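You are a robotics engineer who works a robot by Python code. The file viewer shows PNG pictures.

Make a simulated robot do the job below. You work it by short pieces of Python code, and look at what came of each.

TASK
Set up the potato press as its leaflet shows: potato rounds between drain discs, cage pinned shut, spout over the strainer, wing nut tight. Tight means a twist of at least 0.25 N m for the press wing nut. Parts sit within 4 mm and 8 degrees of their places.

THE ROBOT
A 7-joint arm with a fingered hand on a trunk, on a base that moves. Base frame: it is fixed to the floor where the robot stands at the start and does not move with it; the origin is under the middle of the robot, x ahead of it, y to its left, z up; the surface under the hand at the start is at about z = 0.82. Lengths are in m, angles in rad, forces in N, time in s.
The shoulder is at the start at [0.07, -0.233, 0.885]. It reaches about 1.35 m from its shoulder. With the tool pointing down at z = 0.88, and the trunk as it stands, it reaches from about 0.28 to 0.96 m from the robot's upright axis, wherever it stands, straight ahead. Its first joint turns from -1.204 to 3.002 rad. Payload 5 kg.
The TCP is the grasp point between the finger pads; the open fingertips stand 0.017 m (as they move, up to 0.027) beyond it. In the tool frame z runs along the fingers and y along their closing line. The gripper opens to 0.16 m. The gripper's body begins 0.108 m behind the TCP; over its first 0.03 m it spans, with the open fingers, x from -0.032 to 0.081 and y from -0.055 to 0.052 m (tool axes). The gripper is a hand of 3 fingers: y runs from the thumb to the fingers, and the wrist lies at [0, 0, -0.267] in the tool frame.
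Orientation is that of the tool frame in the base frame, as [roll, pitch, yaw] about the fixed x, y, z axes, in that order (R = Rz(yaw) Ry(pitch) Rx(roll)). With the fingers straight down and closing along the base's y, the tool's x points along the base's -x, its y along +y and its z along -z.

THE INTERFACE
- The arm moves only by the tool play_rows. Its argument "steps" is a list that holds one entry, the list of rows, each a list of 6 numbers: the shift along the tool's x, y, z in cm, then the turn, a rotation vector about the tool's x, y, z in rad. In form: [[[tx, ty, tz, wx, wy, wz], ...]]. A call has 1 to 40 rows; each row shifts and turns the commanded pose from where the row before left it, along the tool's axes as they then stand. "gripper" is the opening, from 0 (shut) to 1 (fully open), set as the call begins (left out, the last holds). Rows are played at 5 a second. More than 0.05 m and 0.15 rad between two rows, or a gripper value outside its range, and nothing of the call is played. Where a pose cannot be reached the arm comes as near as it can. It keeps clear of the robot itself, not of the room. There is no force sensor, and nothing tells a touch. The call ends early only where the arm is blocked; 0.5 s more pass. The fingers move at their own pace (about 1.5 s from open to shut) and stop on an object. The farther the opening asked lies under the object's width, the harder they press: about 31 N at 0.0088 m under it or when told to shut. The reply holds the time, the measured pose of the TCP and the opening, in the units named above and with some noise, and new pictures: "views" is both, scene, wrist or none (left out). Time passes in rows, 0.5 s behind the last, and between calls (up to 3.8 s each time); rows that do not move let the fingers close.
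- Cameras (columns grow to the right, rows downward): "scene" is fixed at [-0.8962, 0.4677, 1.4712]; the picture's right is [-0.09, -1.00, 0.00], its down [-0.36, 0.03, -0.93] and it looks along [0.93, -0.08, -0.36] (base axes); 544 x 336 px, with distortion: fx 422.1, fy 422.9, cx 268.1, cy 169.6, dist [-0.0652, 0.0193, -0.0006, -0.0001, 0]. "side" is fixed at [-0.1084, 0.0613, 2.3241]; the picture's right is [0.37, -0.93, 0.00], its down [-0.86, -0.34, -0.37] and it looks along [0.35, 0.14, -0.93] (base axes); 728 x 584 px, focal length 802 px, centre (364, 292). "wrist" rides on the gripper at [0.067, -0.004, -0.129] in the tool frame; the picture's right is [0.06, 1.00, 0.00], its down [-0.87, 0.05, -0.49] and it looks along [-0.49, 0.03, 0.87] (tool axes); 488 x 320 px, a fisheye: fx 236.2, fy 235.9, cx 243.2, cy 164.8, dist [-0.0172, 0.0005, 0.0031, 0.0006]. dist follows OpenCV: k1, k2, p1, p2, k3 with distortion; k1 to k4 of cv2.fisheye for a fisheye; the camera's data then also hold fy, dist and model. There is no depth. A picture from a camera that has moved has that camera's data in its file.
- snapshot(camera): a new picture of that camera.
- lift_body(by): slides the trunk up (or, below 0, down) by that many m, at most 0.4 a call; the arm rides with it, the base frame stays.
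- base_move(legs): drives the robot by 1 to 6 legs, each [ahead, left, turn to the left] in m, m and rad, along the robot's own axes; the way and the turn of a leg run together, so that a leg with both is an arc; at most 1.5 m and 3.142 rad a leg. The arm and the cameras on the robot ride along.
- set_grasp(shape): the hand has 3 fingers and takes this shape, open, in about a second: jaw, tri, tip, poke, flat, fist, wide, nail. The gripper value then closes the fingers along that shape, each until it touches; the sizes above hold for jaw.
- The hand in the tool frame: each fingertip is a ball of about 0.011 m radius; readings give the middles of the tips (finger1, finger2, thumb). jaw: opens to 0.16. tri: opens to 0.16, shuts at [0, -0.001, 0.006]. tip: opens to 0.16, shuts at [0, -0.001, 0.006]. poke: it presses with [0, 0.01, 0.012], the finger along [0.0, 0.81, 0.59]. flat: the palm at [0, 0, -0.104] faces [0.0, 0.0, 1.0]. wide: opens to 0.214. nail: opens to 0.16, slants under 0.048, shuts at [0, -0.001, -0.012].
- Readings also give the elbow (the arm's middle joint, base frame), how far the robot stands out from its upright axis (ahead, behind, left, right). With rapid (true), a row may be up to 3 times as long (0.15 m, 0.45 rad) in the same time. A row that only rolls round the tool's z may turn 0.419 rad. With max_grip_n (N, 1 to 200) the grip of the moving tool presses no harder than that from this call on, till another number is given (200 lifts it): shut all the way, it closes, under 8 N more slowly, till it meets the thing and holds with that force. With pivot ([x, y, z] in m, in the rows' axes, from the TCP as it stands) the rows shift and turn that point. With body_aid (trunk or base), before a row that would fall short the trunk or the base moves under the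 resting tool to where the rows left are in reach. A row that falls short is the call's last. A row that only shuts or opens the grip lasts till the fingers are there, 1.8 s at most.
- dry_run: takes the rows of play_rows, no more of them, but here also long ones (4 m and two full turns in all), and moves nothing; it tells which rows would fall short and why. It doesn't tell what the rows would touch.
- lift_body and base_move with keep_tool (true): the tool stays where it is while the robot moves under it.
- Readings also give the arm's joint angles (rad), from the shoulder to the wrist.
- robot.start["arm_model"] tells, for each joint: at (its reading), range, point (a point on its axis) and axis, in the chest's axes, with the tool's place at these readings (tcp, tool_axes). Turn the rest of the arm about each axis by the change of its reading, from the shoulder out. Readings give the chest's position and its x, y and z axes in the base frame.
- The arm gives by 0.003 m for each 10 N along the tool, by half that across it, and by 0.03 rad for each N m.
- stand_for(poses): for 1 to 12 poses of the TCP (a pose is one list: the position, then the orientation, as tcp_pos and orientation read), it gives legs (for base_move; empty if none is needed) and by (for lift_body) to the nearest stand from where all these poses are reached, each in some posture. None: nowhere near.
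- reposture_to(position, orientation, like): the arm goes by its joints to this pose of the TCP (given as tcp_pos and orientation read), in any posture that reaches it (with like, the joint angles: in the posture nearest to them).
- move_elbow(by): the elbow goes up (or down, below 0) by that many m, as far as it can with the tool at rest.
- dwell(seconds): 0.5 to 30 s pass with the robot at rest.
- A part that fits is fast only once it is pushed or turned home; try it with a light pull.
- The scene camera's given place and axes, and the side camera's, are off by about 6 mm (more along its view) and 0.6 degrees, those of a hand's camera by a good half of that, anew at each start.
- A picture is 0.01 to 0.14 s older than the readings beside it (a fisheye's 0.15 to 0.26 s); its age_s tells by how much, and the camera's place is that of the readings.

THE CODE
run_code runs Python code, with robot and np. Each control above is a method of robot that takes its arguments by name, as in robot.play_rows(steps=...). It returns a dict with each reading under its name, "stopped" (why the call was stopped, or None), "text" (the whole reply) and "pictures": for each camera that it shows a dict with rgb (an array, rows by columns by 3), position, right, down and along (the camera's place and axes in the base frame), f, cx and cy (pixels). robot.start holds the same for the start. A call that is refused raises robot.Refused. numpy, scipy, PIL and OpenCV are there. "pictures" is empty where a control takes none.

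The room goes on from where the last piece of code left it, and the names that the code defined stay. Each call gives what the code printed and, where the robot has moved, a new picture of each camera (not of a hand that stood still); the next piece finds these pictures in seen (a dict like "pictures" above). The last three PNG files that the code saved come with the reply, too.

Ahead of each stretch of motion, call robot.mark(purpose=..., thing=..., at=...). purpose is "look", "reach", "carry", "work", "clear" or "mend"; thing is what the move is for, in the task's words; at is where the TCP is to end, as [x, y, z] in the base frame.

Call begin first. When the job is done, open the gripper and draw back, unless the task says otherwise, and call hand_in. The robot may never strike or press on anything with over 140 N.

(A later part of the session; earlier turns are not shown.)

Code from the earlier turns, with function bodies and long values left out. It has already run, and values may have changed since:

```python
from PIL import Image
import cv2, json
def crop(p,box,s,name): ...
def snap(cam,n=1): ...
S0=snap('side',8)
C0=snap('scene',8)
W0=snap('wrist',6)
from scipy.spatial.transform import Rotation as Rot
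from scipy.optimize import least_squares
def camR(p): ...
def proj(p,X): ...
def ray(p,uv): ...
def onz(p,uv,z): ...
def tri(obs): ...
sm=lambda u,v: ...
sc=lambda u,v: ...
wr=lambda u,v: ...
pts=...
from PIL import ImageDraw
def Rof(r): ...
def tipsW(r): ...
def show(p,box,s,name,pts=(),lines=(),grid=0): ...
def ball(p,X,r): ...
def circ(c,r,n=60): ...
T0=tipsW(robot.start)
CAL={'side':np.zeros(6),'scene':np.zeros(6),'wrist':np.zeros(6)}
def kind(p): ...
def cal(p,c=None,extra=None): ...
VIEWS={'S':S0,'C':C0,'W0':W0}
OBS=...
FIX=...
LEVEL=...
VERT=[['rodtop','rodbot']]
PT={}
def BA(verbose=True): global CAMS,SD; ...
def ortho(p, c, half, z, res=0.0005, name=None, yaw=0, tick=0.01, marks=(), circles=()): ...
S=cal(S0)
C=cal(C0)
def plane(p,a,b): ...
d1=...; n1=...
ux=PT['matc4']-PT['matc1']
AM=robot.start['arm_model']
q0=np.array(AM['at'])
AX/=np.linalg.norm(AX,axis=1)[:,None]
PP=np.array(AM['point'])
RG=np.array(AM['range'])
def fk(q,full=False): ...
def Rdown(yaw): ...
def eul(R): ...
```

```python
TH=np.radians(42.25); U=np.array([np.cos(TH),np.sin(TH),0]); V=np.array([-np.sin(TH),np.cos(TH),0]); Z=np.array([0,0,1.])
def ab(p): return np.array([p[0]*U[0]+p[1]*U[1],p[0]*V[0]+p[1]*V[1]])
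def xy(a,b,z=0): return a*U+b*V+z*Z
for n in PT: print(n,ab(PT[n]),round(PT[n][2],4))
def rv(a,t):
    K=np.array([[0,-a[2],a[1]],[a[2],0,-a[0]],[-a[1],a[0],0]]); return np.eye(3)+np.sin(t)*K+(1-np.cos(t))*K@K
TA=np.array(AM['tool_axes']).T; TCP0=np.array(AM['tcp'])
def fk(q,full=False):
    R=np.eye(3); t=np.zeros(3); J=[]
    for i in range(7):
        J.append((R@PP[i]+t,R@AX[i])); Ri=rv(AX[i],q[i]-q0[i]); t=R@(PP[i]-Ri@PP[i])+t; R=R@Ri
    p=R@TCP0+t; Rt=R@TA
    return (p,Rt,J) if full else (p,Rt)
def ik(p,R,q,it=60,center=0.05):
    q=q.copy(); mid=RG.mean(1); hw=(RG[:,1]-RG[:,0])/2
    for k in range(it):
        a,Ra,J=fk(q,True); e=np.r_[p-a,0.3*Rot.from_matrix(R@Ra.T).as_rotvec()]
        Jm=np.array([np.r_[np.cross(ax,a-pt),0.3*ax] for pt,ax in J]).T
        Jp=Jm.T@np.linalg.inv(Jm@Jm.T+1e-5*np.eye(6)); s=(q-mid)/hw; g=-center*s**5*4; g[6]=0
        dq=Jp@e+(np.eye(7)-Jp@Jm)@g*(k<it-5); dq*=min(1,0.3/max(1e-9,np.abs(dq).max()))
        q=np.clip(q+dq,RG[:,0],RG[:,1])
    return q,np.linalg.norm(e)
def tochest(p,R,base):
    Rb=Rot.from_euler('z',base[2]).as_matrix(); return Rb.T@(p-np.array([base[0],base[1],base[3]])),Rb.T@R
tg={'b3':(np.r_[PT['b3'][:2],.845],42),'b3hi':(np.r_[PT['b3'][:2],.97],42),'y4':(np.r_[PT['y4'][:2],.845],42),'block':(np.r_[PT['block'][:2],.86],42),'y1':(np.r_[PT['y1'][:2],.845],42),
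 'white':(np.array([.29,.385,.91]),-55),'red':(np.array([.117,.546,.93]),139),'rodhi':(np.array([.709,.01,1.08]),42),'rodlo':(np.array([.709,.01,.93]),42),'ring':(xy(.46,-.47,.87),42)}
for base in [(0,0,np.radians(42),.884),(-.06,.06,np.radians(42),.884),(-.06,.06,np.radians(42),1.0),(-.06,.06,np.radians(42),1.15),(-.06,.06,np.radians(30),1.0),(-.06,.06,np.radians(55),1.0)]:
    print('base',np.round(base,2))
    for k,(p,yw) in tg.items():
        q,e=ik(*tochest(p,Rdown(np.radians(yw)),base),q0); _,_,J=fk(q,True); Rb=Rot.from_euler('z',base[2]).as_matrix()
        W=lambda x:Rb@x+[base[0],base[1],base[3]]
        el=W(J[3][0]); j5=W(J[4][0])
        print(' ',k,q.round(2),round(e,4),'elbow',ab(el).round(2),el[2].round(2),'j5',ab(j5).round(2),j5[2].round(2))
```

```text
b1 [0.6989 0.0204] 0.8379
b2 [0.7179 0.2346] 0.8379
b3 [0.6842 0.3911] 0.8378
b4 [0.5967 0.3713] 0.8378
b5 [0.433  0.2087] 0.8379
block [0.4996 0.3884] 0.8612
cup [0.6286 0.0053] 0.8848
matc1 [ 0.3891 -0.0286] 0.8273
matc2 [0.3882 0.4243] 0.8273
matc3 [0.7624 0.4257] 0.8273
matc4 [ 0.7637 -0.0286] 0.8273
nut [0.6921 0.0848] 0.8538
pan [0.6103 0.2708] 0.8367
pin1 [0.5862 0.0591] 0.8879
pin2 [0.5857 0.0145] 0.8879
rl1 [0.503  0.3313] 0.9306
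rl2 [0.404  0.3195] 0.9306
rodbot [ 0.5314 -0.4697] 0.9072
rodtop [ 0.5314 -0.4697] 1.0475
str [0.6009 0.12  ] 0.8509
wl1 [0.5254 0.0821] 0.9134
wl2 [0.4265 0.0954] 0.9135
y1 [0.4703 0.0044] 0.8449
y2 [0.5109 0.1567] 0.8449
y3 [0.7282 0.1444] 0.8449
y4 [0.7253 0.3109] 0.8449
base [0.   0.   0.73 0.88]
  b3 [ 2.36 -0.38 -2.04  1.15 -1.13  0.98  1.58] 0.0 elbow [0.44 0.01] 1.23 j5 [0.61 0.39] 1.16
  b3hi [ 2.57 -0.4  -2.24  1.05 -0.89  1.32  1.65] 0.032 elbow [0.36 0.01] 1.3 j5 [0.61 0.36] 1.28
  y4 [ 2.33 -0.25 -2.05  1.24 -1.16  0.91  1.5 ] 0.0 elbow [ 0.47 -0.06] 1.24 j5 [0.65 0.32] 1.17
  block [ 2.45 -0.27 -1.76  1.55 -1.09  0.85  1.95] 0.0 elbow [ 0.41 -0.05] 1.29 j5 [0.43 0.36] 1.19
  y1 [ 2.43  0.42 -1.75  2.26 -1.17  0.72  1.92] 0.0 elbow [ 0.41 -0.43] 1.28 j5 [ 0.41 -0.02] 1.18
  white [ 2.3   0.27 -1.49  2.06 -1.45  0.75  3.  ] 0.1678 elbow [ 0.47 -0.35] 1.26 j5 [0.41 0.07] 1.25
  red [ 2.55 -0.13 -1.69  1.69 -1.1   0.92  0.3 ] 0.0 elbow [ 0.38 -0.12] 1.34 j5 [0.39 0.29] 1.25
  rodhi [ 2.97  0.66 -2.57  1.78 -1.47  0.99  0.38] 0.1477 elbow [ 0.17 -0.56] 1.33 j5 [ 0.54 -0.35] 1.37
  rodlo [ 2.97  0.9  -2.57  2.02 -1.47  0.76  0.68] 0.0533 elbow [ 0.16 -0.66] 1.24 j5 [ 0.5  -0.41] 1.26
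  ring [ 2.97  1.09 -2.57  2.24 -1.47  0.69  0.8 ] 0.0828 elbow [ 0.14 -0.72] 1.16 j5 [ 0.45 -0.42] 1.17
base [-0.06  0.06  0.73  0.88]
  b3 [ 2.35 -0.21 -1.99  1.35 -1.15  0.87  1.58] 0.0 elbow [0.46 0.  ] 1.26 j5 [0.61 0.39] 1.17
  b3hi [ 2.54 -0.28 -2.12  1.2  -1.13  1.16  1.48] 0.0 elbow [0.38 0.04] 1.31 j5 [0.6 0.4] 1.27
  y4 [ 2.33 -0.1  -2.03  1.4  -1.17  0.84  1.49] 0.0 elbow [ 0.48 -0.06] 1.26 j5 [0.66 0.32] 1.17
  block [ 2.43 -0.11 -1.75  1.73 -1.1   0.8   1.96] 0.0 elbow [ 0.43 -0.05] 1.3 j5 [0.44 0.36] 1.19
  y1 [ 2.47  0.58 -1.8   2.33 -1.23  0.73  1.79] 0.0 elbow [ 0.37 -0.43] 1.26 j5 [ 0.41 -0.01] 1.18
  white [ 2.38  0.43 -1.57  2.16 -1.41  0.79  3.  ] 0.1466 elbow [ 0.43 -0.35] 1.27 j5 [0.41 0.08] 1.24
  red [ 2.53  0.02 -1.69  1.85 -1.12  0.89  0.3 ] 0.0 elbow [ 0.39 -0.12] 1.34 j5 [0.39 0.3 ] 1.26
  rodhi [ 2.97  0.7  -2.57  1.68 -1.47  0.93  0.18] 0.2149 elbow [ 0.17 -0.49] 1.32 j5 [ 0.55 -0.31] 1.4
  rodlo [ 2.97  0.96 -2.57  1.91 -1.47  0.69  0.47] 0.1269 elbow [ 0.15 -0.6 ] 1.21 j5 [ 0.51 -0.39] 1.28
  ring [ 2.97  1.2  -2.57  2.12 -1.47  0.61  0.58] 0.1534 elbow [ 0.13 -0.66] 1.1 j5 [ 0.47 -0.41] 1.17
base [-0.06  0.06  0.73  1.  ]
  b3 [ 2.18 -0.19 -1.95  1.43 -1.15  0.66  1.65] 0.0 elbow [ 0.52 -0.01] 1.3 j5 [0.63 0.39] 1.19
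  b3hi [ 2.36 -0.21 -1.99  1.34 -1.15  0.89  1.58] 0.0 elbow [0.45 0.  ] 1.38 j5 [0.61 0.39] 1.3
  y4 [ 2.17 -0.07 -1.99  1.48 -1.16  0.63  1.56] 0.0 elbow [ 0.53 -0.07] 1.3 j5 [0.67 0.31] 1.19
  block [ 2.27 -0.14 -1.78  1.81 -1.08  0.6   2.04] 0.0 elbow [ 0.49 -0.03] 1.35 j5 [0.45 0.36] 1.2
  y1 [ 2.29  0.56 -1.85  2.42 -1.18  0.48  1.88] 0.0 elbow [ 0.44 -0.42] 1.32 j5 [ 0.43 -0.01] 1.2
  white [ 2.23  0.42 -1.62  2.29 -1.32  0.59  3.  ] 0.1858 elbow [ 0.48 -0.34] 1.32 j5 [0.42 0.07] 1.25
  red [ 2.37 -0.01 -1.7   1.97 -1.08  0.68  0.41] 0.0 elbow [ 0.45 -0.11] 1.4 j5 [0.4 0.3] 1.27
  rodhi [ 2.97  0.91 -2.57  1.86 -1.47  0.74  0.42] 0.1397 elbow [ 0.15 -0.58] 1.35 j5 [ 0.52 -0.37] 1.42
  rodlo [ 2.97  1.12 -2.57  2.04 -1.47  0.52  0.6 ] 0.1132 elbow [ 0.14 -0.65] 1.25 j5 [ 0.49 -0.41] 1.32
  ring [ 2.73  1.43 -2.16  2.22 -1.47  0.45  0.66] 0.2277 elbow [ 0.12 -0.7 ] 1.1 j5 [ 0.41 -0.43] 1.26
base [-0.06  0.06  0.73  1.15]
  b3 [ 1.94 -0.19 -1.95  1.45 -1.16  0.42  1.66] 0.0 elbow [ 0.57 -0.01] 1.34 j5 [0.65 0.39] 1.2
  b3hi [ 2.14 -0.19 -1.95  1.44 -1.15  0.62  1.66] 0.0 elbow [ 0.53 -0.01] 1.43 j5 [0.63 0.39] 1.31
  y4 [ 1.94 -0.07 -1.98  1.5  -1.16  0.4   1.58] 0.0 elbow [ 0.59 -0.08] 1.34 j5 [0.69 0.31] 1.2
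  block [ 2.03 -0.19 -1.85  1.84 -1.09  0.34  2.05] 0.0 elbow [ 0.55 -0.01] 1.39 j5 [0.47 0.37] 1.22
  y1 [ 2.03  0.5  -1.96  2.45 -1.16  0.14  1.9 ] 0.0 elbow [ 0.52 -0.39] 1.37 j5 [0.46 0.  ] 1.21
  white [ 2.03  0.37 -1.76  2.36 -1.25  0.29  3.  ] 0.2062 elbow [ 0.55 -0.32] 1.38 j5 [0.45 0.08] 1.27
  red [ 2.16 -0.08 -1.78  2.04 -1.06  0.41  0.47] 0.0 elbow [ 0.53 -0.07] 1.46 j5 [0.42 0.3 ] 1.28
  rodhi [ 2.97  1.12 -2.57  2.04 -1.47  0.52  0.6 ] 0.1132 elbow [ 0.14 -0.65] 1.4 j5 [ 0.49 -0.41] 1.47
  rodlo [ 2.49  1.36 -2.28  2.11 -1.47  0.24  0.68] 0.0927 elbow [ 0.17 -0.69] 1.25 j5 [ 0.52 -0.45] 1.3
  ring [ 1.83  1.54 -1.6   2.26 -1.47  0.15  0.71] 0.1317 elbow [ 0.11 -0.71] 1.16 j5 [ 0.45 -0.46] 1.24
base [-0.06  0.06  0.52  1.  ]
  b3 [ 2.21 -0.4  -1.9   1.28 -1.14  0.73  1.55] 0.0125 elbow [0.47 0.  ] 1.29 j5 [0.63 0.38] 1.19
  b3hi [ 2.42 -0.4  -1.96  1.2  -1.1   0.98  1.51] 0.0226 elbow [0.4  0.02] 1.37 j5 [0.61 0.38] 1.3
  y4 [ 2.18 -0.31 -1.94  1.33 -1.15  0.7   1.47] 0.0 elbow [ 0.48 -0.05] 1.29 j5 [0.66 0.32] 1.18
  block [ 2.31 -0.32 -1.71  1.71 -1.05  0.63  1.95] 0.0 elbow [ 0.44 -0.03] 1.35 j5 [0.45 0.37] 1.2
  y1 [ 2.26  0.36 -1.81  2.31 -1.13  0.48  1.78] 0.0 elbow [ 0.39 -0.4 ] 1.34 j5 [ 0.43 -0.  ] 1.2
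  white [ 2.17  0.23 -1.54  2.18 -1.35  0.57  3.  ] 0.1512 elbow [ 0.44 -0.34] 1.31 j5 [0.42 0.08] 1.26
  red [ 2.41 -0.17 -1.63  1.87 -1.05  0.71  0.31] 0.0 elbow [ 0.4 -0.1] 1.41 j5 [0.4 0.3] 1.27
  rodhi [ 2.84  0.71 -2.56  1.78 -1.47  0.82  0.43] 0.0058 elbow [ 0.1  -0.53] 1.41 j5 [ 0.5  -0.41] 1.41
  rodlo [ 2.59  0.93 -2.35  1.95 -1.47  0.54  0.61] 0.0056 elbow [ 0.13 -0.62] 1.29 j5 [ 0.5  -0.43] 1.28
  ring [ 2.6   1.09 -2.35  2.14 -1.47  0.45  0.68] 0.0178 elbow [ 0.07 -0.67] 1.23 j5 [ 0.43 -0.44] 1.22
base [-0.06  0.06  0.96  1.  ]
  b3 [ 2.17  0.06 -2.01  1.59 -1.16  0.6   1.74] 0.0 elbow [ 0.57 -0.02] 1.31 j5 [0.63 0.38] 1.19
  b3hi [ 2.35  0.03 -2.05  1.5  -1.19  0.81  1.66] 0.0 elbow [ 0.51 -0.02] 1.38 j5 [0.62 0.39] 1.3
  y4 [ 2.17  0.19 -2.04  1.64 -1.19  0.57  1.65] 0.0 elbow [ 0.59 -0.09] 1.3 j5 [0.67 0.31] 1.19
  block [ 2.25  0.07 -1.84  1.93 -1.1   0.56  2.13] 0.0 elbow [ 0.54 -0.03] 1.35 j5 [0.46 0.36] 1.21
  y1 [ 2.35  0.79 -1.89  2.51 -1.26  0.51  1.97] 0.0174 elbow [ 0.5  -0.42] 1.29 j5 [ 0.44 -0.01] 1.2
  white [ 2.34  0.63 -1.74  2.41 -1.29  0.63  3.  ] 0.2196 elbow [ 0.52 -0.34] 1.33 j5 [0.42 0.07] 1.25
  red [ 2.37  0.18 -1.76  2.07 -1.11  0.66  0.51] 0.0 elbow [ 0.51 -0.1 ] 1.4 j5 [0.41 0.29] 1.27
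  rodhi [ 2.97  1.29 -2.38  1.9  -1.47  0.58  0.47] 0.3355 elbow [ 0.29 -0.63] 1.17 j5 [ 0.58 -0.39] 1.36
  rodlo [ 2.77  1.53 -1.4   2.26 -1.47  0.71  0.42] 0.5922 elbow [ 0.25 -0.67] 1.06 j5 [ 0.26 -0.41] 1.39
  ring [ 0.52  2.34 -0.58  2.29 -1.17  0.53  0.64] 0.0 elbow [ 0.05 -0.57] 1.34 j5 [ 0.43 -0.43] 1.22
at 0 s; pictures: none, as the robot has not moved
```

```python
qd=np.array([0.6,0.3,0,1.2,0,-1.3,0.])
print(fk(np.zeros(7),True)); 
rng=np.random.default_rng(0)
def sols(p,R,base,n=14):
    out=[]
    for i in range(n):
        q,e=ik(*tochest(p,R,base),rng.uniform(RG[:,0],RG[:,1]),it=80)
        if e<1e-3 and not any(np.abs(q-o).max()<0.35 for o in out): out.append(q)
    return out
def desc(q,base):
    _,_,J=fk(q,True); Rb=Rot.from_euler('z',base[2]).as_matrix(); W=lambda x:Rb@x+[base[0],base[1],base[3]]
    el=W(J[3][0]); j5=W(J[4][0]); m=np.minimum(q-RG[:,0],RG[:,1]-q)
    return f"{q.round(2)} margin {m[:6].min():.2f} elbow {ab(el).round(2)} {el[2]:.2f} j5 {ab(j5).round(2)} {j5[2]:.2f}"
for base in [(-.04,.04,np.radians(42),1.25),(-.04,.04,np.radians(42),1.5)]:
    print('base',np.round(base,2))
    for k in ['b3','y1','rodhi','ring']:
        p,yw=tg[k]
        for q in sols(p,Rdown(np.radians(yw)),base): print(' ',k,desc(q,base))
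```

```text
(array([ 0.0713, -0.2336, -1.346 ]), array([[-0.0001,  1.    ,  0.0027],
       [ 1.    ,  0.0001, -0.001 ],
       [-0.001 ,  0.0027, -1.    ]]), [(array([ 0.0677, -0.1445,  0.0008]), array([ 0.    , -1.    ,  0.0009])), (array([ 0.0677, -0.2324,  0.0009]), array([-1.    ,  0.0001, -0.0027])), (array([ 0.0681, -0.2325, -0.1677]), array([ 0.0027, -0.0009, -1.    ])), (array([ 0.1068, -0.2329, -0.5607]), array([-0.    , -1.    ,  0.0009])), (array([ 0.0703, -0.2333, -0.985 ]), array([-1.    ,  0.    , -0.0027])), (array([ 0.0705, -0.2333, -1.0792]), array([ 0.    , -1.    ,  0.0009])), (array([ 0.0707, -0.2335, -1.1342]), array([ 0.0027, -0.001 , -1.    ]))])
base [-0.04  0.04  0.73  1.25]
  b3 [ 1.77 -0.25 -1.95  1.35 -1.19  0.28  1.61] margin 0.15 elbow [ 0.59 -0.01] 1.34 j5 [0.66 0.39] 1.20
  y1 [ 1.84  0.41 -2.02  2.38 -1.16 -0.06  1.91] margin 0.13 elbow [ 0.58 -0.37] 1.38 j5 [0.48 0.01] 1.21
  rodhi [-0.15  2.24  0.06  2.17 -1.08  0.47  0.79] margin 0.33 elbow [ 0.15 -0.62] 1.59 j5 [ 0.5  -0.44] 1.43
  rodhi [ 2.3  -0.26  1.95  2.17  1.02  0.48  1.23] margin 0.14 elbow [ 0.48 -0.07] 1.61 j5 [ 0.49 -0.45] 1.43
  ring [ 1.98 -0.14  2.05  2.3   0.99  0.05  1.07] margin 0.22 elbow [ 0.58 -0.13] 1.46 j5 [ 0.46 -0.47] 1.23
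  ring [-0.34  2.04 -0.09  2.3  -0.94  0.05  0.81] margin 0.21 elbow [ 0.18 -0.68] 1.48 j5 [ 0.46 -0.47] 1.23
base [-0.04  0.04  0.73  1.5 ]
  b3 [ 1.31 -0.27 -1.91  1.04 -1.22 -0.08  1.35] margin 0.13 elbow [0.58 0.01] 1.36 j5 [0.69 0.39] 1.21
  b3 [ 0.42 -0.37 -0.65  1.23 -0.07 -1.78 -0.78] margin 0.03 elbow [0.3  0.04] 1.04 j5 [0.62 0.33] 1.09
  y1 [ 1.31  0.44 -2.01  2.09 -1.19 -0.47  1.61] margin 0.28 elbow [ 0.56 -0.39] 1.35 j5 [0.51 0.01] 1.20
  y1 [-0.09  0.15 -0.53  2.13  0.22 -1.98 -1.22] margin 0.02 elbow [ 0.05 -0.24] 0.94 j5 [ 0.39 -0.02] 1.07
  rodhi [ 1.9  -0.17  2.1   2.14  1.01  0.04  1.25] margin 0.23 elbow [ 0.6  -0.11] 1.67 j5 [ 0.53 -0.47] 1.44
  rodhi [-0.63  2.1   0.12  2.15 -0.87  0.07  0.81] margin 0.36 elbow [ 0.26 -0.66] 1.71 j5 [ 0.53 -0.46] 1.44
  rodhi [ 1.62  1.4  -1.77  2.12 -1.44 -0.07  0.72] margin 0.03 elbow [ 0.2  -0.72] 1.50 j5 [ 0.54 -0.47] 1.44
  ring [ 1.49 -0.14  2.16  2.04  1.06 -0.33  1.3 ] margin 0.26 elbow [ 0.62 -0.13] 1.43 j5 [ 0.49 -0.48] 1.23
  ring [ 0.77  1.39 -1.32  2.04 -1.13 -0.36  0.55] margin 0.34 elbow [ 0.16 -0.72] 1.41 j5 [ 0.48 -0.5 ] 1.23
  ring [-1.12  2.13  0.11  2.07 -0.5  -0.2   0.75] margin 0.04 elbow [ 0.35 -0.65] 1.60 j5 [ 0.47 -0.48] 1.23
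at 0 s; pictures: none, as the robot has not moved
```

```python
from scipy.optimize import minimize
def best(pc,qs):
    # max-min margin with the tool straight down at chest-frame point pc
    def c_eq(x):
        q=np.r_[x[:6],0]; p,R=fk(q); return np.r_[p-pc,R[:2,2]]
    cons=[{'type':'eq','fun':c_eq},{'type':'ineq','fun':lambda x:np.r_[x[:6]-RG[:6,0]-x[6],RG[:6,1]-x[:6]-x[6]]}]
    s=minimize(lambda x:-x[6],np.r_[qs[:6],0],constraints=cons,method='SLSQP',options={'maxiter':60,'ftol':1e-5})
    return (s.x[6] if np.abs(c_eq(s.x)).max()<1e-3 else -9),np.r_[s.x[:6],0]
import time; t=time.time()
xs=np.arange(0.3,1.01,0.1); ys=np.arange(0.8,-0.61,-0.1)
MAP={}
for dz in (0.2,0.05,-0.1,-0.25,-0.4):
    M=np.zeros((len(xs),len(ys)))
    for i,x in enumerate(xs):
        for j,y in enumerate(ys):
            M[i,j]=best(np.array([x,y,dz]),np.array([2.2,0.3,-1.9,1.7,-1.2,0.5,0]))[0] if np.hypot(x-.07,y+.23)<1.05 else -9
    MAP[dz]=M; print('tcp z - chest z',dz,'  y:',ys.round(1))
    for i in range(len(xs))[::-1]: print(f'{xs[i]:.1f}',' '.join('   . ' if m<-1 else f'{m:5.2f}' for m in M[i]))
print(time.time()-t)
```

```text
tcp z - chest z 0.2   y: [ 0.8  0.7  0.6  0.5  0.4  0.3  0.2  0.1  0.  -0.1 -0.2 -0.3 -0.4 -0.5 -0.6]
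1.0    .     .     .     .     .     .     .     .  -0.20 -0.10 -0.11 -0.14 -0.22 -0.55    . 
0.9    .     .     .     .     .     .   0.01 -0.26 -0.30 -0.35 -0.43 -0.54 -0.66    .     . 
0.8    .     .     .     .  -0.13 -0.06 -0.04 -0.03  0.02  0.01 -0.04 -0.12 -0.21 -0.41    . 
0.7    .     .     .  -0.24 -0.03  0.08  0.19  0.25  0.22  0.15  0.07 -0.02 -0.11 -0.21 -0.31
0.6    .     .     .  -0.13  0.02  0.16  0.23  0.21  0.17  0.12  0.06  0.00 -0.10 -0.20 -0.29
0.5    .     .  -0.28 -0.07  0.09  0.21  0.21  0.19  0.14  0.07 -0.02 -0.11 -0.18 -0.24 -0.34
0.4    .     .  -0.21 -0.02  0.12  0.21  0.21  0.19  0.13  0.04 -0.09 -0.22 -0.33 -0.40 -0.43
0.3    .  -0.45 -0.16  0.00  0.15  0.21  0.22  0.21  0.15  0.03 -0.16 -0.35 -0.49 -0.58 -0.63
tcp z - chest z 0.05   y: [ 0.8  0.7  0.6  0.5  0.4  0.3  0.2  0.1  0.  -0.1 -0.2 -0.3 -0.4 -0.5 -0.6]
1.0    .     .     .     .     .     .  -0.32 -0.33 -0.31 -0.31 -0.34 -0.42 -0.53 -0.66 -0.77
0.9    .     .     .     .     .  -0.17 -0.06  0.11  0.15  0.14  0.10  0.05 -0.02 -0.10 -0.49
0.8    .     .     .     .  -0.11  0.03  0.21  0.31  0.28  0.24  0.18  0.12  0.05 -0.02 -0.10
0.7    .     .     .  -0.20 -0.04  0.16  0.33  0.41  0.36  0.30  0.23  0.14  0.05 -0.03 -0.11
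0.6    .     .  -0.32 -0.14  0.05  0.25  0.41  0.39  0.35  0.29  0.23  0.15  0.04 -0.07 -0.16
0.5    .  -0.53 -0.27 -0.08  0.12  0.30  0.40  0.38  0.33  0.27  0.17  0.06 -0.05 -0.16 -0.26
0.4    .  -0.44 -0.22 -0.03  0.15  0.33  0.40  0.36  0.24  0.16  0.12 -0.02 -0.19 -0.35 -0.47
0.3    .  -0.40 -0.19 -0.01  0.17  0.33  0.40  0.24  0.11  0.01 -0.03 -0.09 -0.35 -0.58    . 
tcp z - chest z -0.1   y: [ 0.8  0.7  0.6  0.5  0.4  0.3  0.2  0.1  0.  -0.1 -0.2 -0.3 -0.4 -0.5 -0.6]
1.0    .     .     .     .     .     .  -0.26 -0.10  0.12  0.15  0.14  0.10  0.05 -0.14 -0.50
0.9    .     .     .     .  -0.23 -0.04  0.16  0.29  0.29  0.27  0.23  0.19  0.14  0.09  0.04
0.8    .     .     .  -0.72 -0.12  0.12  0.30  0.39  0.36  0.32  0.27  0.22  0.16  0.10  0.05
0.7    .     .  -0.40 -0.22  0.03  0.22  0.38  0.45  0.42  0.36  0.30  0.22  0.14  0.07  0.00
0.6    .     .  -0.36 -0.13  0.09  0.27  0.43  0.52  0.44  0.37  0.32  0.22  0.11  0.01 -0.08
0.5    .  -0.52 -0.31 -0.09  0.11  0.29  0.45  0.37  0.25  0.17  0.13  0.14  0.07 -0.09 -0.23
0.4    .  -0.48 -0.27 -0.08  0.10  0.27  0.37  0.21  0.07 -0.03 -0.07 -0.07 -0.05 -0.30 -0.95
0.3    .  -0.46 -0.26 -0.09  0.07  0.23  0.25  0.07 -0.08 -0.19 -0.24 -0.25 -0.21    .     . 
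tcp z - chest z -0.25   y: [ 0.8  0.7  0.6  0.5  0.4  0.3  0.2  0.1  0.  -0.1 -0.2 -0.3 -0.4 -0.5 -0.6]
1.0    .     .     .     .     .     .  -0.12  0.19  0.26  0.27  0.25  0.23  0.20  0.16 -0.01
0.9    .     .     .     .  -0.21 -0.01  0.22  0.35  0.35  0.33  0.31  0.28  0.24  0.21  0.17
0.8    .     .     .  -0.31 -0.07  0.17  0.33  0.41  0.39  0.36  0.33  0.29  0.24  0.20  0.16
0.7    .     .  -0.45 -0.21  0.06  0.24  0.38  0.46  0.43  0.39  0.34  0.28  0.22  0.16  0.11
0.6    .     .  -0.40 -0.12  0.09  0.26  0.41  0.50  0.39  0.32  0.29  0.27  0.18  0.09  0.01
0.5    .  -0.59 -0.34 -0.10  0.08  0.25  0.40  0.31  0.19  0.10  0.06  0.07  0.13 -0.02 -0.19
0.4    .  -0.57 -0.33 -0.13  0.04  0.20  0.31  0.14 -0.00 -0.10 -0.15 -0.15 -0.08 -0.56    . 
0.3    .  -0.56 -0.36 -0.19 -0.03  0.11  0.19 -0.00 -0.16 -0.27 -0.34 -0.34    .     .     . 
tcp z - chest z -0.4   y: [ 0.8  0.7  0.6  0.5  0.4  0.3  0.2  0.1  0.  -0.1 -0.2 -0.3 -0.4 -0.5 -0.6]
1.0    .     .     .     .     .     .  -0.11  0.21  0.32  0.33  0.33  0.32  0.30  0.27  0.20
0.9    .     .     .     .  -0.26 -0.01  0.24  0.38  0.38  0.38  0.36  0.35  0.33  0.31  0.29
0.8    .     .     .  -0.35 -0.06  0.17  0.33  0.42  0.41  0.39  0.37  0.35  0.32  0.30  0.28
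0.7    .     .  -0.50 -0.21  0.05  0.23  0.37  0.45  0.43  0.40  0.37  0.34  0.30  0.27  0.24
0.6    .     .  -0.44 -0.12  0.08  0.24  0.38  0.47  0.43  0.36  0.32  0.32  0.27  0.22  0.17
0.5    .  -0.67 -0.35 -0.11  0.07  0.22  0.35  0.35  0.23  0.15  0.10  0.11  0.17  0.14 -0.50
0.4    .  -0.66 -0.35 -0.15  0.01  0.16  0.29  0.18  0.04 -0.05 -0.10 -0.09 -0.03    .     . 
0.3    .  -0.65 -0.40 -0.22 -0.07  0.06  0.18  0.04 -0.10 -0.21    .  -0.27    .     .     . 
71.654531955719
at 0 s; pictures: none, as the robot has not moved
```

```python
show(S0,(0,200,200,584),3.5,'a.png',grid=20)
show(C0,(0,120,200,336),6,'b.png',grid=20)
for a,b in [((42,437),(127,280)),((45,467),(141,290))]:
    X,e=tri([(S,a),(C,b)]); print(X,ab(X),e)
X=onz(S,(152,515),0.0); print('floor corner',X,ab(X))
X=onz(S,(525,484),0.0); print('washer floor corner',X,ab(X))
for z in (1.0,1.2): print(z,onz(C,(70,170),z),ab(onz(C,(70,170),z)))
```

```text
[-0.0442  0.7211  0.8444] [0.4522 0.5635] [array([-0.1, -0. ]), array([0.1, 0. ])]
[-0.0904  0.6825  0.8497] [0.392 0.566] [array([1.7, 0.8]), array([-1.4, -0.4])]
floor corner [-0.0899  0.7015  0.    ] [0.4051 0.5797]
washer floor corner [ 0.3732 -0.2449  0.    ] [ 0.1116 -0.4322]
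1.0 [0.2958 0.9388 1.    ] [0.8502 0.496 ]
1.2 [-0.2154  0.7362  1.2   ] [0.3356 0.6898]
at 0 s; pictures: a.png, b.png
```

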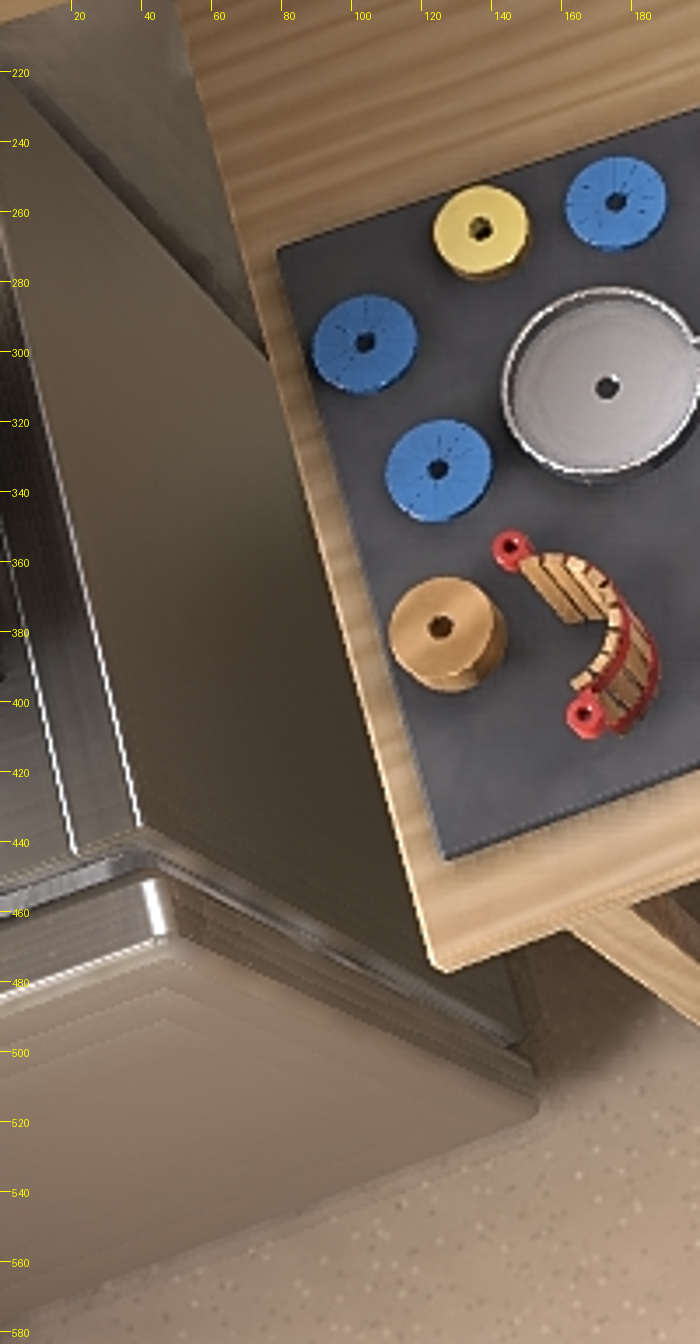

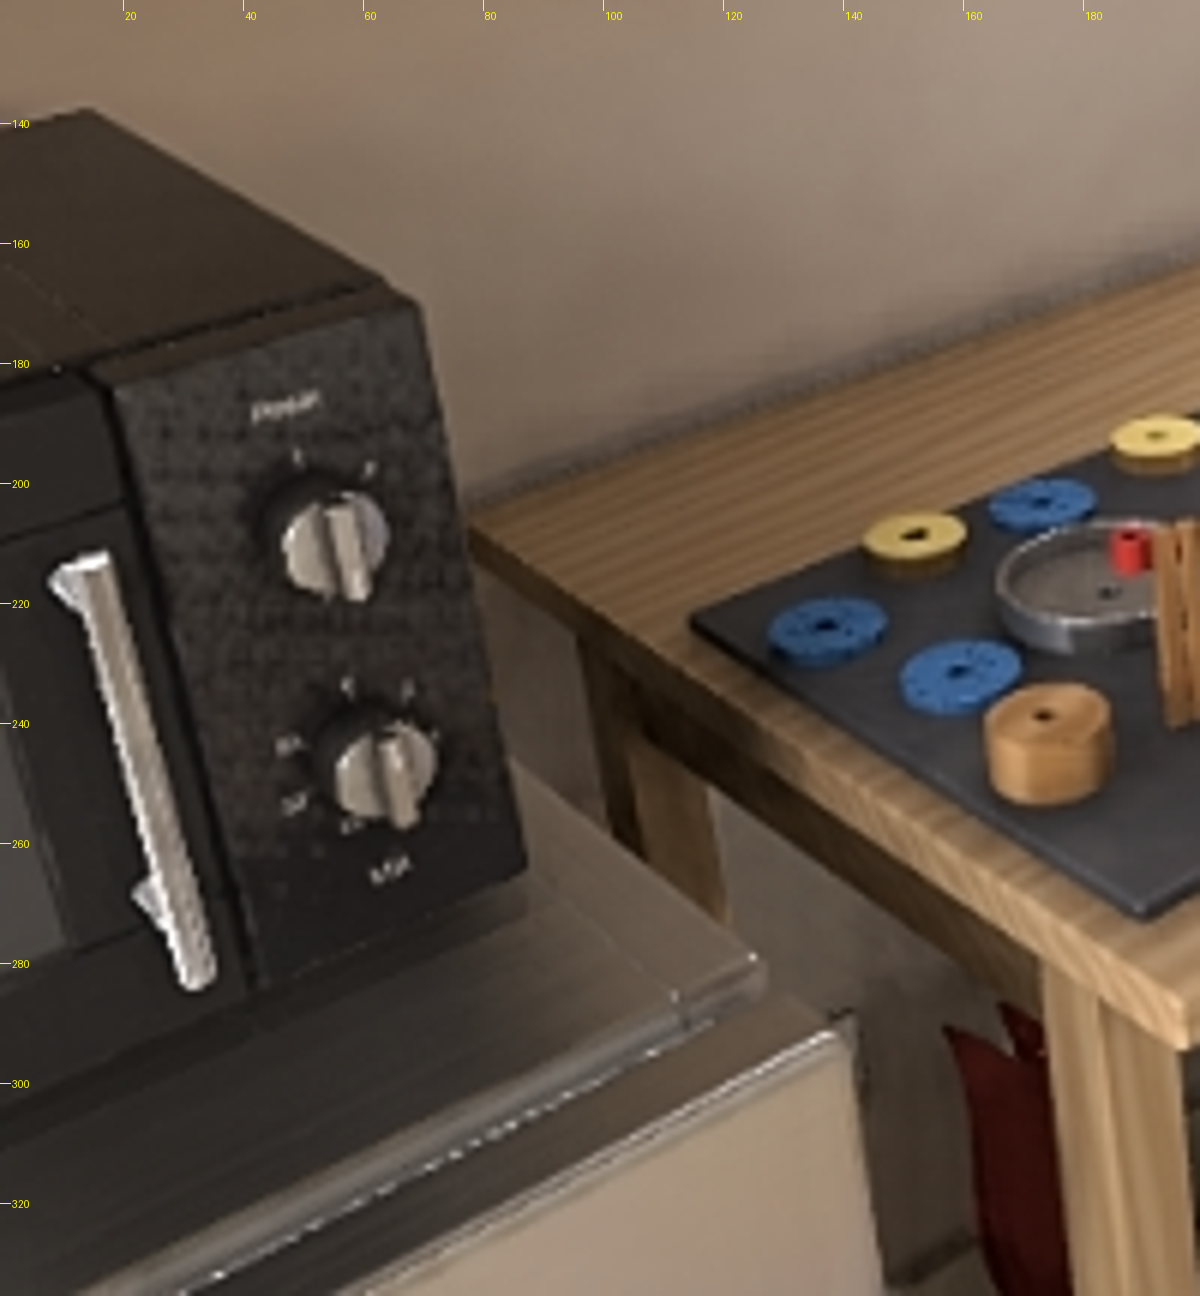

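```python
from scipy.interpolate import RegularGridInterpolator as RGI
dzs=sorted(MAP); G=RGI((dzs,xs,ys[::-1]),np.array([np.maximum(MAP[d],-1)[:,::-1] for d in dzs]),bounds_error=False,fill_value=-1)
TG=[np.r_[PT[k][:2],z] for k in ['b1','b3','b4','b5','y1','y4','block'] for z in (.85,.95)]+[np.array([.117,.546,.93]),np.array([.117,.546,1.05]),np.array([.709,.01,1.08]),np.array([.709,.01,.93]),xy(.46,-.47,.87),xy(.531,-.52,1.03)]
TG=np.array(TG); res=[]
for zc in (0.95,1.0,1.05,1.1,1.15,1.2,1.25):
    bb=[]
    for h in np.radians(np.arange(0,46,2.5)):
        Rb=Rot.from_euler('z',h).as_matrix()
        for bx in np.arange(-.4,.05,.02):
            for by in np.arange(0,.4,.02):
                if ab([bx,by])[0]>0.04: continue
                c=(TG-[bx,by,zc])@Rb; bb.append((G(c[:,[2,0,1]]).min(),bx,by,np.degrees(h)))
    bb.sort(reverse=True); print(zc,np.round(bb[0],3),np.round(bb[3],3))
    _,bx,by,h=bb[0]; base=(bx,by,np.radians(h),zc)
    for nm,p in [('rodhi',np.array([.709,.01,1.08])),('b3',TG[2])]:
        m,q=best(tochest(p,np.eye(3),base)[0],np.array([2.2,0.3,-1.9,1.7,-1.2,0.5,0])); print('   ',nm,desc(q,base))
```

```text
0.95 [-0.028 -0.08   0.14  20.   ] [-0.038 -0.12   0.16  15.   ]
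    rodhi [ 2.78  0.55 -2.58  1.59 -1.48  0.92  0.  ] margin -0.01 elbow [ 0.09 -0.42] 1.40 j5 [ 0.52 -0.4 ] 1.40
    b3 [ 2.22 -0.41 -1.67  1.36 -1.32  0.66  0.  ] margin -0.01 elbow [0.48 0.01] 1.25 j5 [0.63 0.4 ] 1.19
1.0 [ 0.004 -0.16   0.2   12.5  ] [ 0.002 -0.1    0.16  20.   ]
    rodhi [ 2.56  0.47 -2.53  1.38 -1.43  0.89  0.  ] margin 0.03 elbow [ 0.11 -0.33] 1.41 j5 [ 0.53 -0.4 ] 1.41
    b3 [ 2.1  -0.39 -1.64  1.41 -1.37  0.52  0.  ] margin 0.01 elbow [0.46 0.02] 1.25 j5 [0.64 0.4 ] 1.20
1.05 [ 0.046 -0.18   0.2   15.   ] [ 0.042 -0.16   0.22  15.   ]
    rodhi [ 2.52  0.55 -2.51  1.41 -1.41  0.8   0.  ] margin 0.05 elbow [ 0.1  -0.36] 1.43 j5 [ 0.53 -0.4 ] 1.41
    b3 [ 1.97 -0.34 -1.65  1.43 -1.41  0.41  0.  ] margin 0.06 elbow [0.48 0.01] 1.25 j5 [0.65 0.4 ] 1.20
1.1 [ 0.076 -0.18   0.24  12.5  ] [ 0.073 -0.16   0.22  15.   ]
    rodhi [ 2.46  0.6  -2.47  1.45 -1.37  0.73  0.  ] margin 0.09 elbow [ 0.11 -0.35] 1.45 j5 [ 0.53 -0.41] 1.42
    b3 [ 1.9  -0.32 -1.66  1.53 -1.39  0.32  0.  ] margin 0.08 elbow [0.51 0.  ] 1.27 j5 [0.65 0.4 ] 1.21
1.15 [ 0.104 -0.22   0.3    7.5  ] [ 0.103 -0.2    0.26  12.5  ]
    rodhi [ 2.31  0.54 -2.44  1.29 -1.34  0.71  0.  ] margin 0.12 elbow [ 0.13 -0.3 ] 1.47 j5 [ 0.53 -0.41] 1.42
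    b3 [ 1.84 -0.29 -1.7   1.6  -1.36  0.25  0.  ] margin 0.11 elbow [0.49 0.01] 1.29 j5 [0.66 0.4 ] 1.21
1.2 [ 0.136 -0.22   0.3   10.   ] [ 0.127 -0.2    0.22  17.5  ]
    rodhi [ 2.28  0.63 -2.42  1.37 -1.32  0.62  0.  ] margin 0.14 elbow [ 0.12 -0.32] 1.49 j5 [ 0.53 -0.41] 1.42
    b3 [ 1.78 -0.26 -1.75  1.62 -1.32  0.19  0.  ] margin 0.14 elbow [0.51 0.01] 1.30 j5 [0.67 0.4 ] 1.21
1.25 [ 0.158 -0.26   0.28  12.5  ] [ 0.151 -0.22   0.26  15.   ]
    rodhi [ 2.19  0.65 -2.4   1.29 -1.3   0.58  0.  ] margin 0.16 elbow [ 0.12 -0.32] 1.50 j5 [ 0.53 -0.42] 1.43
    b3 [ 1.71 -0.24 -1.81  1.51 -1.3   0.15  0.  ] margin 0.16 elbow [0.49 0.03] 1.32 j5 [0.67 0.4 ] 1.21
at 0 s; pictures: none, as the robot has not moved
```

```python
def shelf_d(P):
    P=np.atleast_2d(P); a=P@U; z=P[:,2]
    return np.hypot(np.maximum(0.569-a,0),np.maximum(np.maximum(1.425-z,z-1.448),0))
def clear(q,base):
    _,_,J=fk(np.r_[q[:6],0],True); Rb=rv(Z,base[2]); W=lambda x:Rb@x+[base[0],base[1],base[3]]
    el,j5,j6=W(J[3][0]),W(J[4][0]),W(J[5][0]); t=np.linspace(0,1,8)[:,None]
    return np.r_[shelf_d(el+(j5-el)*t)-(0.06-0.015*t[:,0]),shelf_d(j6)-0.045]
T2=np.array([[.709,.01,1.075],np.r_[PT['b3'][:2],.845],np.r_[PT['b3'][:2],.93],np.r_[PT['block'][:2],.86],np.r_[PT['y1'][:2],.845],xy(.46,-.47,.87)])
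def opt(cl,zfix=None):
    n=len(T2)
    def ceq(x):
        b=x[:4]; r=[]
        for i in range(n):
            p,R=fk(np.r_[x[5+6*i:11+6*i],0]); r+=[p-rv(Z,b[2]).T@(T2[i]-[b[0],b[1],b[3]]),R[:2,2]]
        if zfix: r.append([b[3]-zfix])
        return np.concatenate(r)
    def cin(x):
        Q=x[5:].reshape(n,6); b=x[:4]
        return np.r_[(Q-RG[:6,0]-x[4]).ravel(),(RG[:6,1]-Q-x[4]).ravel(),clear(Q[0],b)-cl,clear(Q[1],b)-cl,clear(Q[2],b)-cl,0.03-ab(b[:2])[0],1.53-b[3]]
    b=np.array([-.15,.15,.4,zfix or 1.15]); Q=[best(tochest(p,np.eye(3),b)[0],np.array([2.2,0.3,-1.9,1.7,-1.2,0.5,0]))[1][:6] for p in T2]
    s=minimize(lambda x:-x[4],np.r_[b,0,np.ravel(Q)],constraints=[{'type':'eq','fun':ceq},{'type':'ineq','fun':cin}],method='SLSQP',options={'maxiter':60,'ftol':1e-5})
    b=s.x[:4]; print('cl',cl,'base',b.round(3),'ab',ab(b[:2]).round(2),'deg',np.degrees(b[2]).round(1),'margin',s.x[4].round(3),s.message)
    for i in (0,1,4,5): q=np.r_[s.x[5+6*i:11+6*i],0]; print('   ',desc(q,b),clear(q,b).min().round(3))
    return s.x
for cl,zf in [(0.02,None),(0.02,1.05),(0.02,1.2),(0.035,None)]: x=opt(cl,zf)
print(robot.dry_run(steps=[[[0,10,5,0,0,0],[0,10,5,0,0,0.5]]]))
```

```text
cl 0.02 base [-0.075  0.016  0.639  1.196] ab [-0.04  0.06] deg 36.6 margin 0.063 Optimization terminated successfully
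    [ 2.64  0.99 -2.5   1.99 -1.4   0.48  0.  ] margin 0.06 elbow [ 0.14 -0.65] 1.47 j5 [ 0.5  -0.44] 1.43 0.02
    [ 1.71 -0.34 -1.77  1.13 -1.4   0.23  0.  ] margin 0.06 elbow [ 0.53 -0.01] 1.26 j5 [0.66 0.4 ] 1.20 0.105
    [ 1.86  0.38 -1.88  2.28 -1.24  0.08  0.  ] margin 0.22 elbow [ 0.5 -0.4] 1.34 j5 [0.46 0.  ] 1.21 0.053
    [ 2.34  1.23 -2.44  2.18 -1.33  0.13  0.  ] margin 0.13 elbow [ 0.12 -0.71] 1.32 j5 [ 0.45 -0.46] 1.23 0.182
cl 0.02 base [-0.072  0.101  0.47   1.05 ] ab [0.01 0.12] deg 26.9 margin 0.031 Optimization terminated successfully
    [ 2.76  0.77 -2.53  1.82 -1.44  0.73  0.  ] margin 0.03 elbow [ 0.1  -0.53] 1.43 j5 [ 0.51 -0.41] 1.41 0.02
    [ 1.95 -0.37 -1.66  1.33 -1.44  0.4   0.  ] margin 0.03 elbow [ 0.54 -0.01] 1.24 j5 [0.65 0.4 ] 1.20 0.13
    [ 2.11  0.38 -1.75  2.37 -1.22  0.37  0.  ] margin 0.14 elbow [ 0.42 -0.41] 1.32 j5 [ 0.44 -0.  ] 1.20 0.123
    [ 2.57  1.08 -2.45  2.13 -1.4   0.38  0.  ] margin 0.07 elbow [ 0.06 -0.63] 1.28 j5 [ 0.44 -0.44] 1.22 0.194
cl 0.02 base [-0.073  0.013  0.646  1.2  ] ab [-0.05  0.06] deg 37.0 margin 0.063 Optimization terminated successfully
    [ 2.64  1.   -2.5   2.   -1.4   0.48  0.  ] margin 0.06 elbow [ 0.14 -0.65] 1.47 j5 [ 0.5  -0.44] 1.43 0.02
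    [ 1.71 -0.34 -1.77  1.13 -1.4   0.22  0.  ] margin 0.06 elbow [ 0.53 -0.01] 1.26 j5 [0.66 0.4 ] 1.20 0.105
    [ 1.85  0.38 -1.88  2.28 -1.25  0.07  0.  ] margin 0.22 elbow [ 0.5 -0.4] 1.34 j5 [0.46 0.  ] 1.21 0.051
    [ 2.3   1.25 -2.38  2.19 -1.36  0.11  0.  ] margin 0.11 elbow [ 0.12 -0.72] 1.32 j5 [ 0.45 -0.46] 1.23 0.182
cl 0.035 base [ 0.046 -0.016  0.746  1.158] ab [ 0.02 -0.04] deg 42.7 margin 0.016 Optimization terminated successfully
    [ 2.9   1.05 -2.55  2.26 -1.45  0.58  0.  ] margin 0.02 elbow [ 0.2  -0.75] 1.44 j5 [ 0.49 -0.44] 1.42 0.035
    [ 1.75 -0.38 -1.72  1.12 -1.45  0.24  0.  ] margin 0.02 elbow [ 0.59 -0.03] 1.24 j5 [0.66 0.39] 1.20 0.121
    [ 1.91  0.25 -1.79  2.37 -1.24  0.14  0.  ] margin 0.14 elbow [ 0.62 -0.38] 1.34 j5 [ 0.46 -0.  ] 1.21 0.029
    [ 2.58  1.32 -2.5   2.5  -1.44  0.18  0.  ] margin 0.02 elbow [ 0.21 -0.81] 1.28 j5 [ 0.45 -0.46] 1.23 0.186
{'stopped': None, 'text': "would fall short: row 2 (row 2: the arm would meet the robot's body; short by 0.047 m and 0.209 rad; the last pose is in reach with the trunk moved by 0.2 m; with body_aid the robot looks for a place from which the rows are in reach)\nfingertips at the last pose, as now bent (base frame): [[0.447, 0.523, 1.004], [0.473, 0.509, 1.004], [0.373, 0.356, 1.006]]", 'would fall short': "row 2 (row 2: the arm would meet the robot's body; short by 0.047 m and 0.209 rad; the last pose is in reach with the trunk moved by 0.2 m; with body_aid the robot looks for a place from which the rows are in reach)", 'fingertips at the last pose, as now bent (base frame)': [[0.447, 0.523, 1.004], [0.473, 0.509, 1.004], [0.373, 0.356, 1.006]], 'pictures': {}}
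at 0 s; pictures: scene, wrist, side
```

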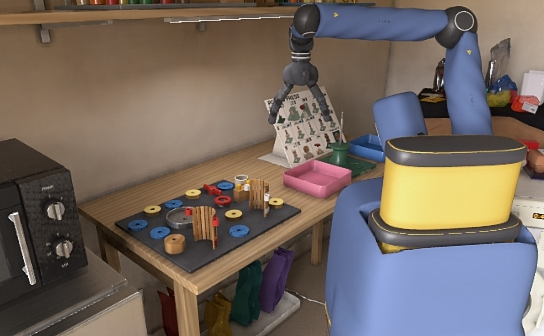

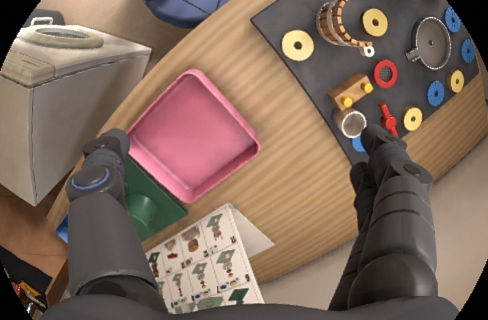

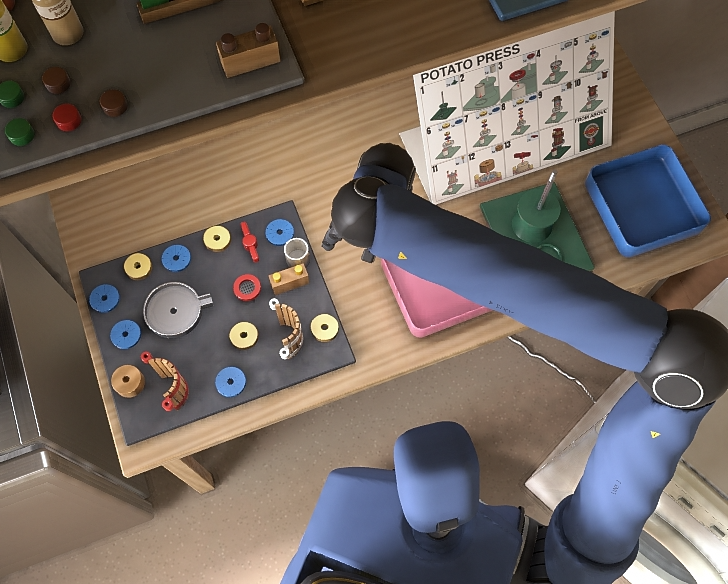

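```python
def chestT(r): return np.array(r['chest position']),np.array(r['chest axes']).T
def joints_world(r):
    c,Rc=chestT(r); p,R,J=fk(np.array(r['joint angles']),True); off=np.array(r['tcp_pos'])-(c+Rc@p)
    return [c+Rc@j[0]+off*(i>=3) for i,j in enumerate(J)]
JW=joints_world(robot.start)
a=show(S,(300,120,460,280),5,None,proj(S,JW[3:6]),[ball(S,JW[4],.045),ball(S,JW[5],.04)],10)
b=show(C,(270,0,350,80),10,None,proj(C,JW[3:6]),[ball(C,JW[4],.045),ball(C,JW[5],.04)],10)
im=Image.new('RGB',(1600,800)); im.paste(a,(0,0)); im.paste(b,(800,0)); im.save('a.png')
show(S,(600,280,728,440),5,'b.png',proj(S,JW[3:6]),[ball(S,JW[3],.06)],10)
def opt(T2,cl,zfix=None):
    n=len(T2)
    def ceq(x):
        b=x[:4]; r=[]
        for i in range(n):
            p,R=fk(np.r_[x[5+6*i:11+6*i],0]); r+=[p-rv(Z,b[2]).T@(T2[i]-[b[0],b[1],b[3]]),R[:2,2]]
        if zfix: r.append([b[3]-zfix])
        return np.concatenate(r)
    def cin(x):
        Q=x[5:].reshape(n,6); b=x[:4]; sh=rv(Z,b[2])@PP[1]+[b[0],b[1],b[3]]
        return np.r_[(Q-RG[:6,0]-x[4]).ravel(),(RG[:6,1]-Q-x[4]).ravel(),clear(Q[0],b)-cl,clear(Q[1],b)-cl,clear(Q[2],b)-cl,0.03-ab(b[:2])[0],shelf_d(sh)-0.655]
    b=np.array([-.15,.15,.4,zfix or 1.1]); Q=[best(tochest(p,np.eye(3),b)[0],np.array([2.2,0.3,-1.9,1.7,-1.2,0.5,0]))[1][:6] for p in T2]
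    s=minimize(lambda x:-x[4],np.r_[b,0,np.ravel(Q)],constraints=[{'type':'eq','fun':ceq},{'type':'ineq','fun':cin}],method='SLSQP',options={'maxiter':60,'ftol':1e-5})
    b=s.x[:4]; print('cl',cl,'base',b.round(3),'ab',ab(b[:2]).round(2),'deg',np.degrees(b[2]).round(1),'margin',s.x[4].round(3),s.message)
    for i in (0,1,2): q=np.r_[s.x[5+6*i:11+6*i],0]; print('   ',desc(q,b),clear(q,b).min().round(3))
    return s.x
x=opt(T2,0.02)
T3=np.array([[.709,.01,1.075],np.r_[PT['b2'][:2],.845],np.r_[PT['b2'][:2],.93],np.r_[PT['pan'][:2],.85],np.r_[PT['y1'][:2],.845],xy(.46,-.47,.87)])
x=opt(T3,0.03)
T4=np.array([[.709,.01,1.075],np.r_[PT['y3'][:2],.845],np.r_[PT['y3'][:2],.93],np.r_[PT['b5'][:2],.85],np.r_[PT['y1'][:2],.845],xy(.46,-.47,.87)])
x=opt(T4,0.035)
```

```text
cl 0.02 base [-0.108  0.     0.645  1.168] ab [-0.08  0.07] deg 37.0 margin 0.057 Optimization terminated successfully
    [ 2.63  0.93 -2.51  1.88 -1.41  0.53  0.  ] margin 0.06 elbow [ 0.12 -0.62] 1.46 j5 [ 0.5  -0.43] 1.42 0.02
    [ 1.78 -0.34 -1.84  1.07 -1.37  0.34  0.  ] margin 0.06 elbow [0.49 0.01] 1.27 j5 [0.65 0.4 ] 1.20 0.114
    [ 1.9  -0.34 -1.82  1.06 -1.41  0.45  0.  ] margin 0.06 elbow [0.48 0.01] 1.33 j5 [0.64 0.4 ] 1.28 0.064
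cl 0.03 base [-0.043 -0.043  0.6    1.15 ] ab [-0.06 -0.  ] deg 34.4 margin 0.138 Optimization terminated successfully
    [ 2.62  0.82 -2.43  1.98 -1.33  0.59  0.  ] margin 0.14 elbow [ 0.14 -0.66] 1.48 j5 [ 0.49 -0.43] 1.42 0.03
    [ 1.84 -0.26 -1.87  1.19 -1.32  0.38  0.  ] margin 0.14 elbow [ 0.51 -0.14] 1.28 j5 [0.68 0.24] 1.20 0.094
    [ 1.97 -0.26 -1.88  1.19 -1.33  0.51  0.  ] margin 0.14 elbow [ 0.49 -0.13] 1.35 j5 [0.67 0.25] 1.28 0.043
cl 0.035 base [ 0.002 -0.152  0.716  1.178] ab [-0.1  -0.11] deg 41.0 margin 0.186 Optimization terminated successfully
    [ 2.56  0.81 -2.38  2.05 -1.28  0.55  0.  ] margin 0.19 elbow [ 0.2  -0.74] 1.51 j5 [ 0.49 -0.44] 1.42 0.035
    [ 1.81 -0.21 -1.97  1.08 -1.28  0.42  0.  ] margin 0.19 elbow [ 0.5  -0.21] 1.29 j5 [0.69 0.16] 1.20 0.09
    [ 1.94 -0.22 -2.    1.09 -1.28  0.55  0.  ] margin 0.19 elbow [ 0.48 -0.21] 1.36 j5 [0.68 0.16] 1.28 0.039
at 0 s; pictures: a.png, b.png
```

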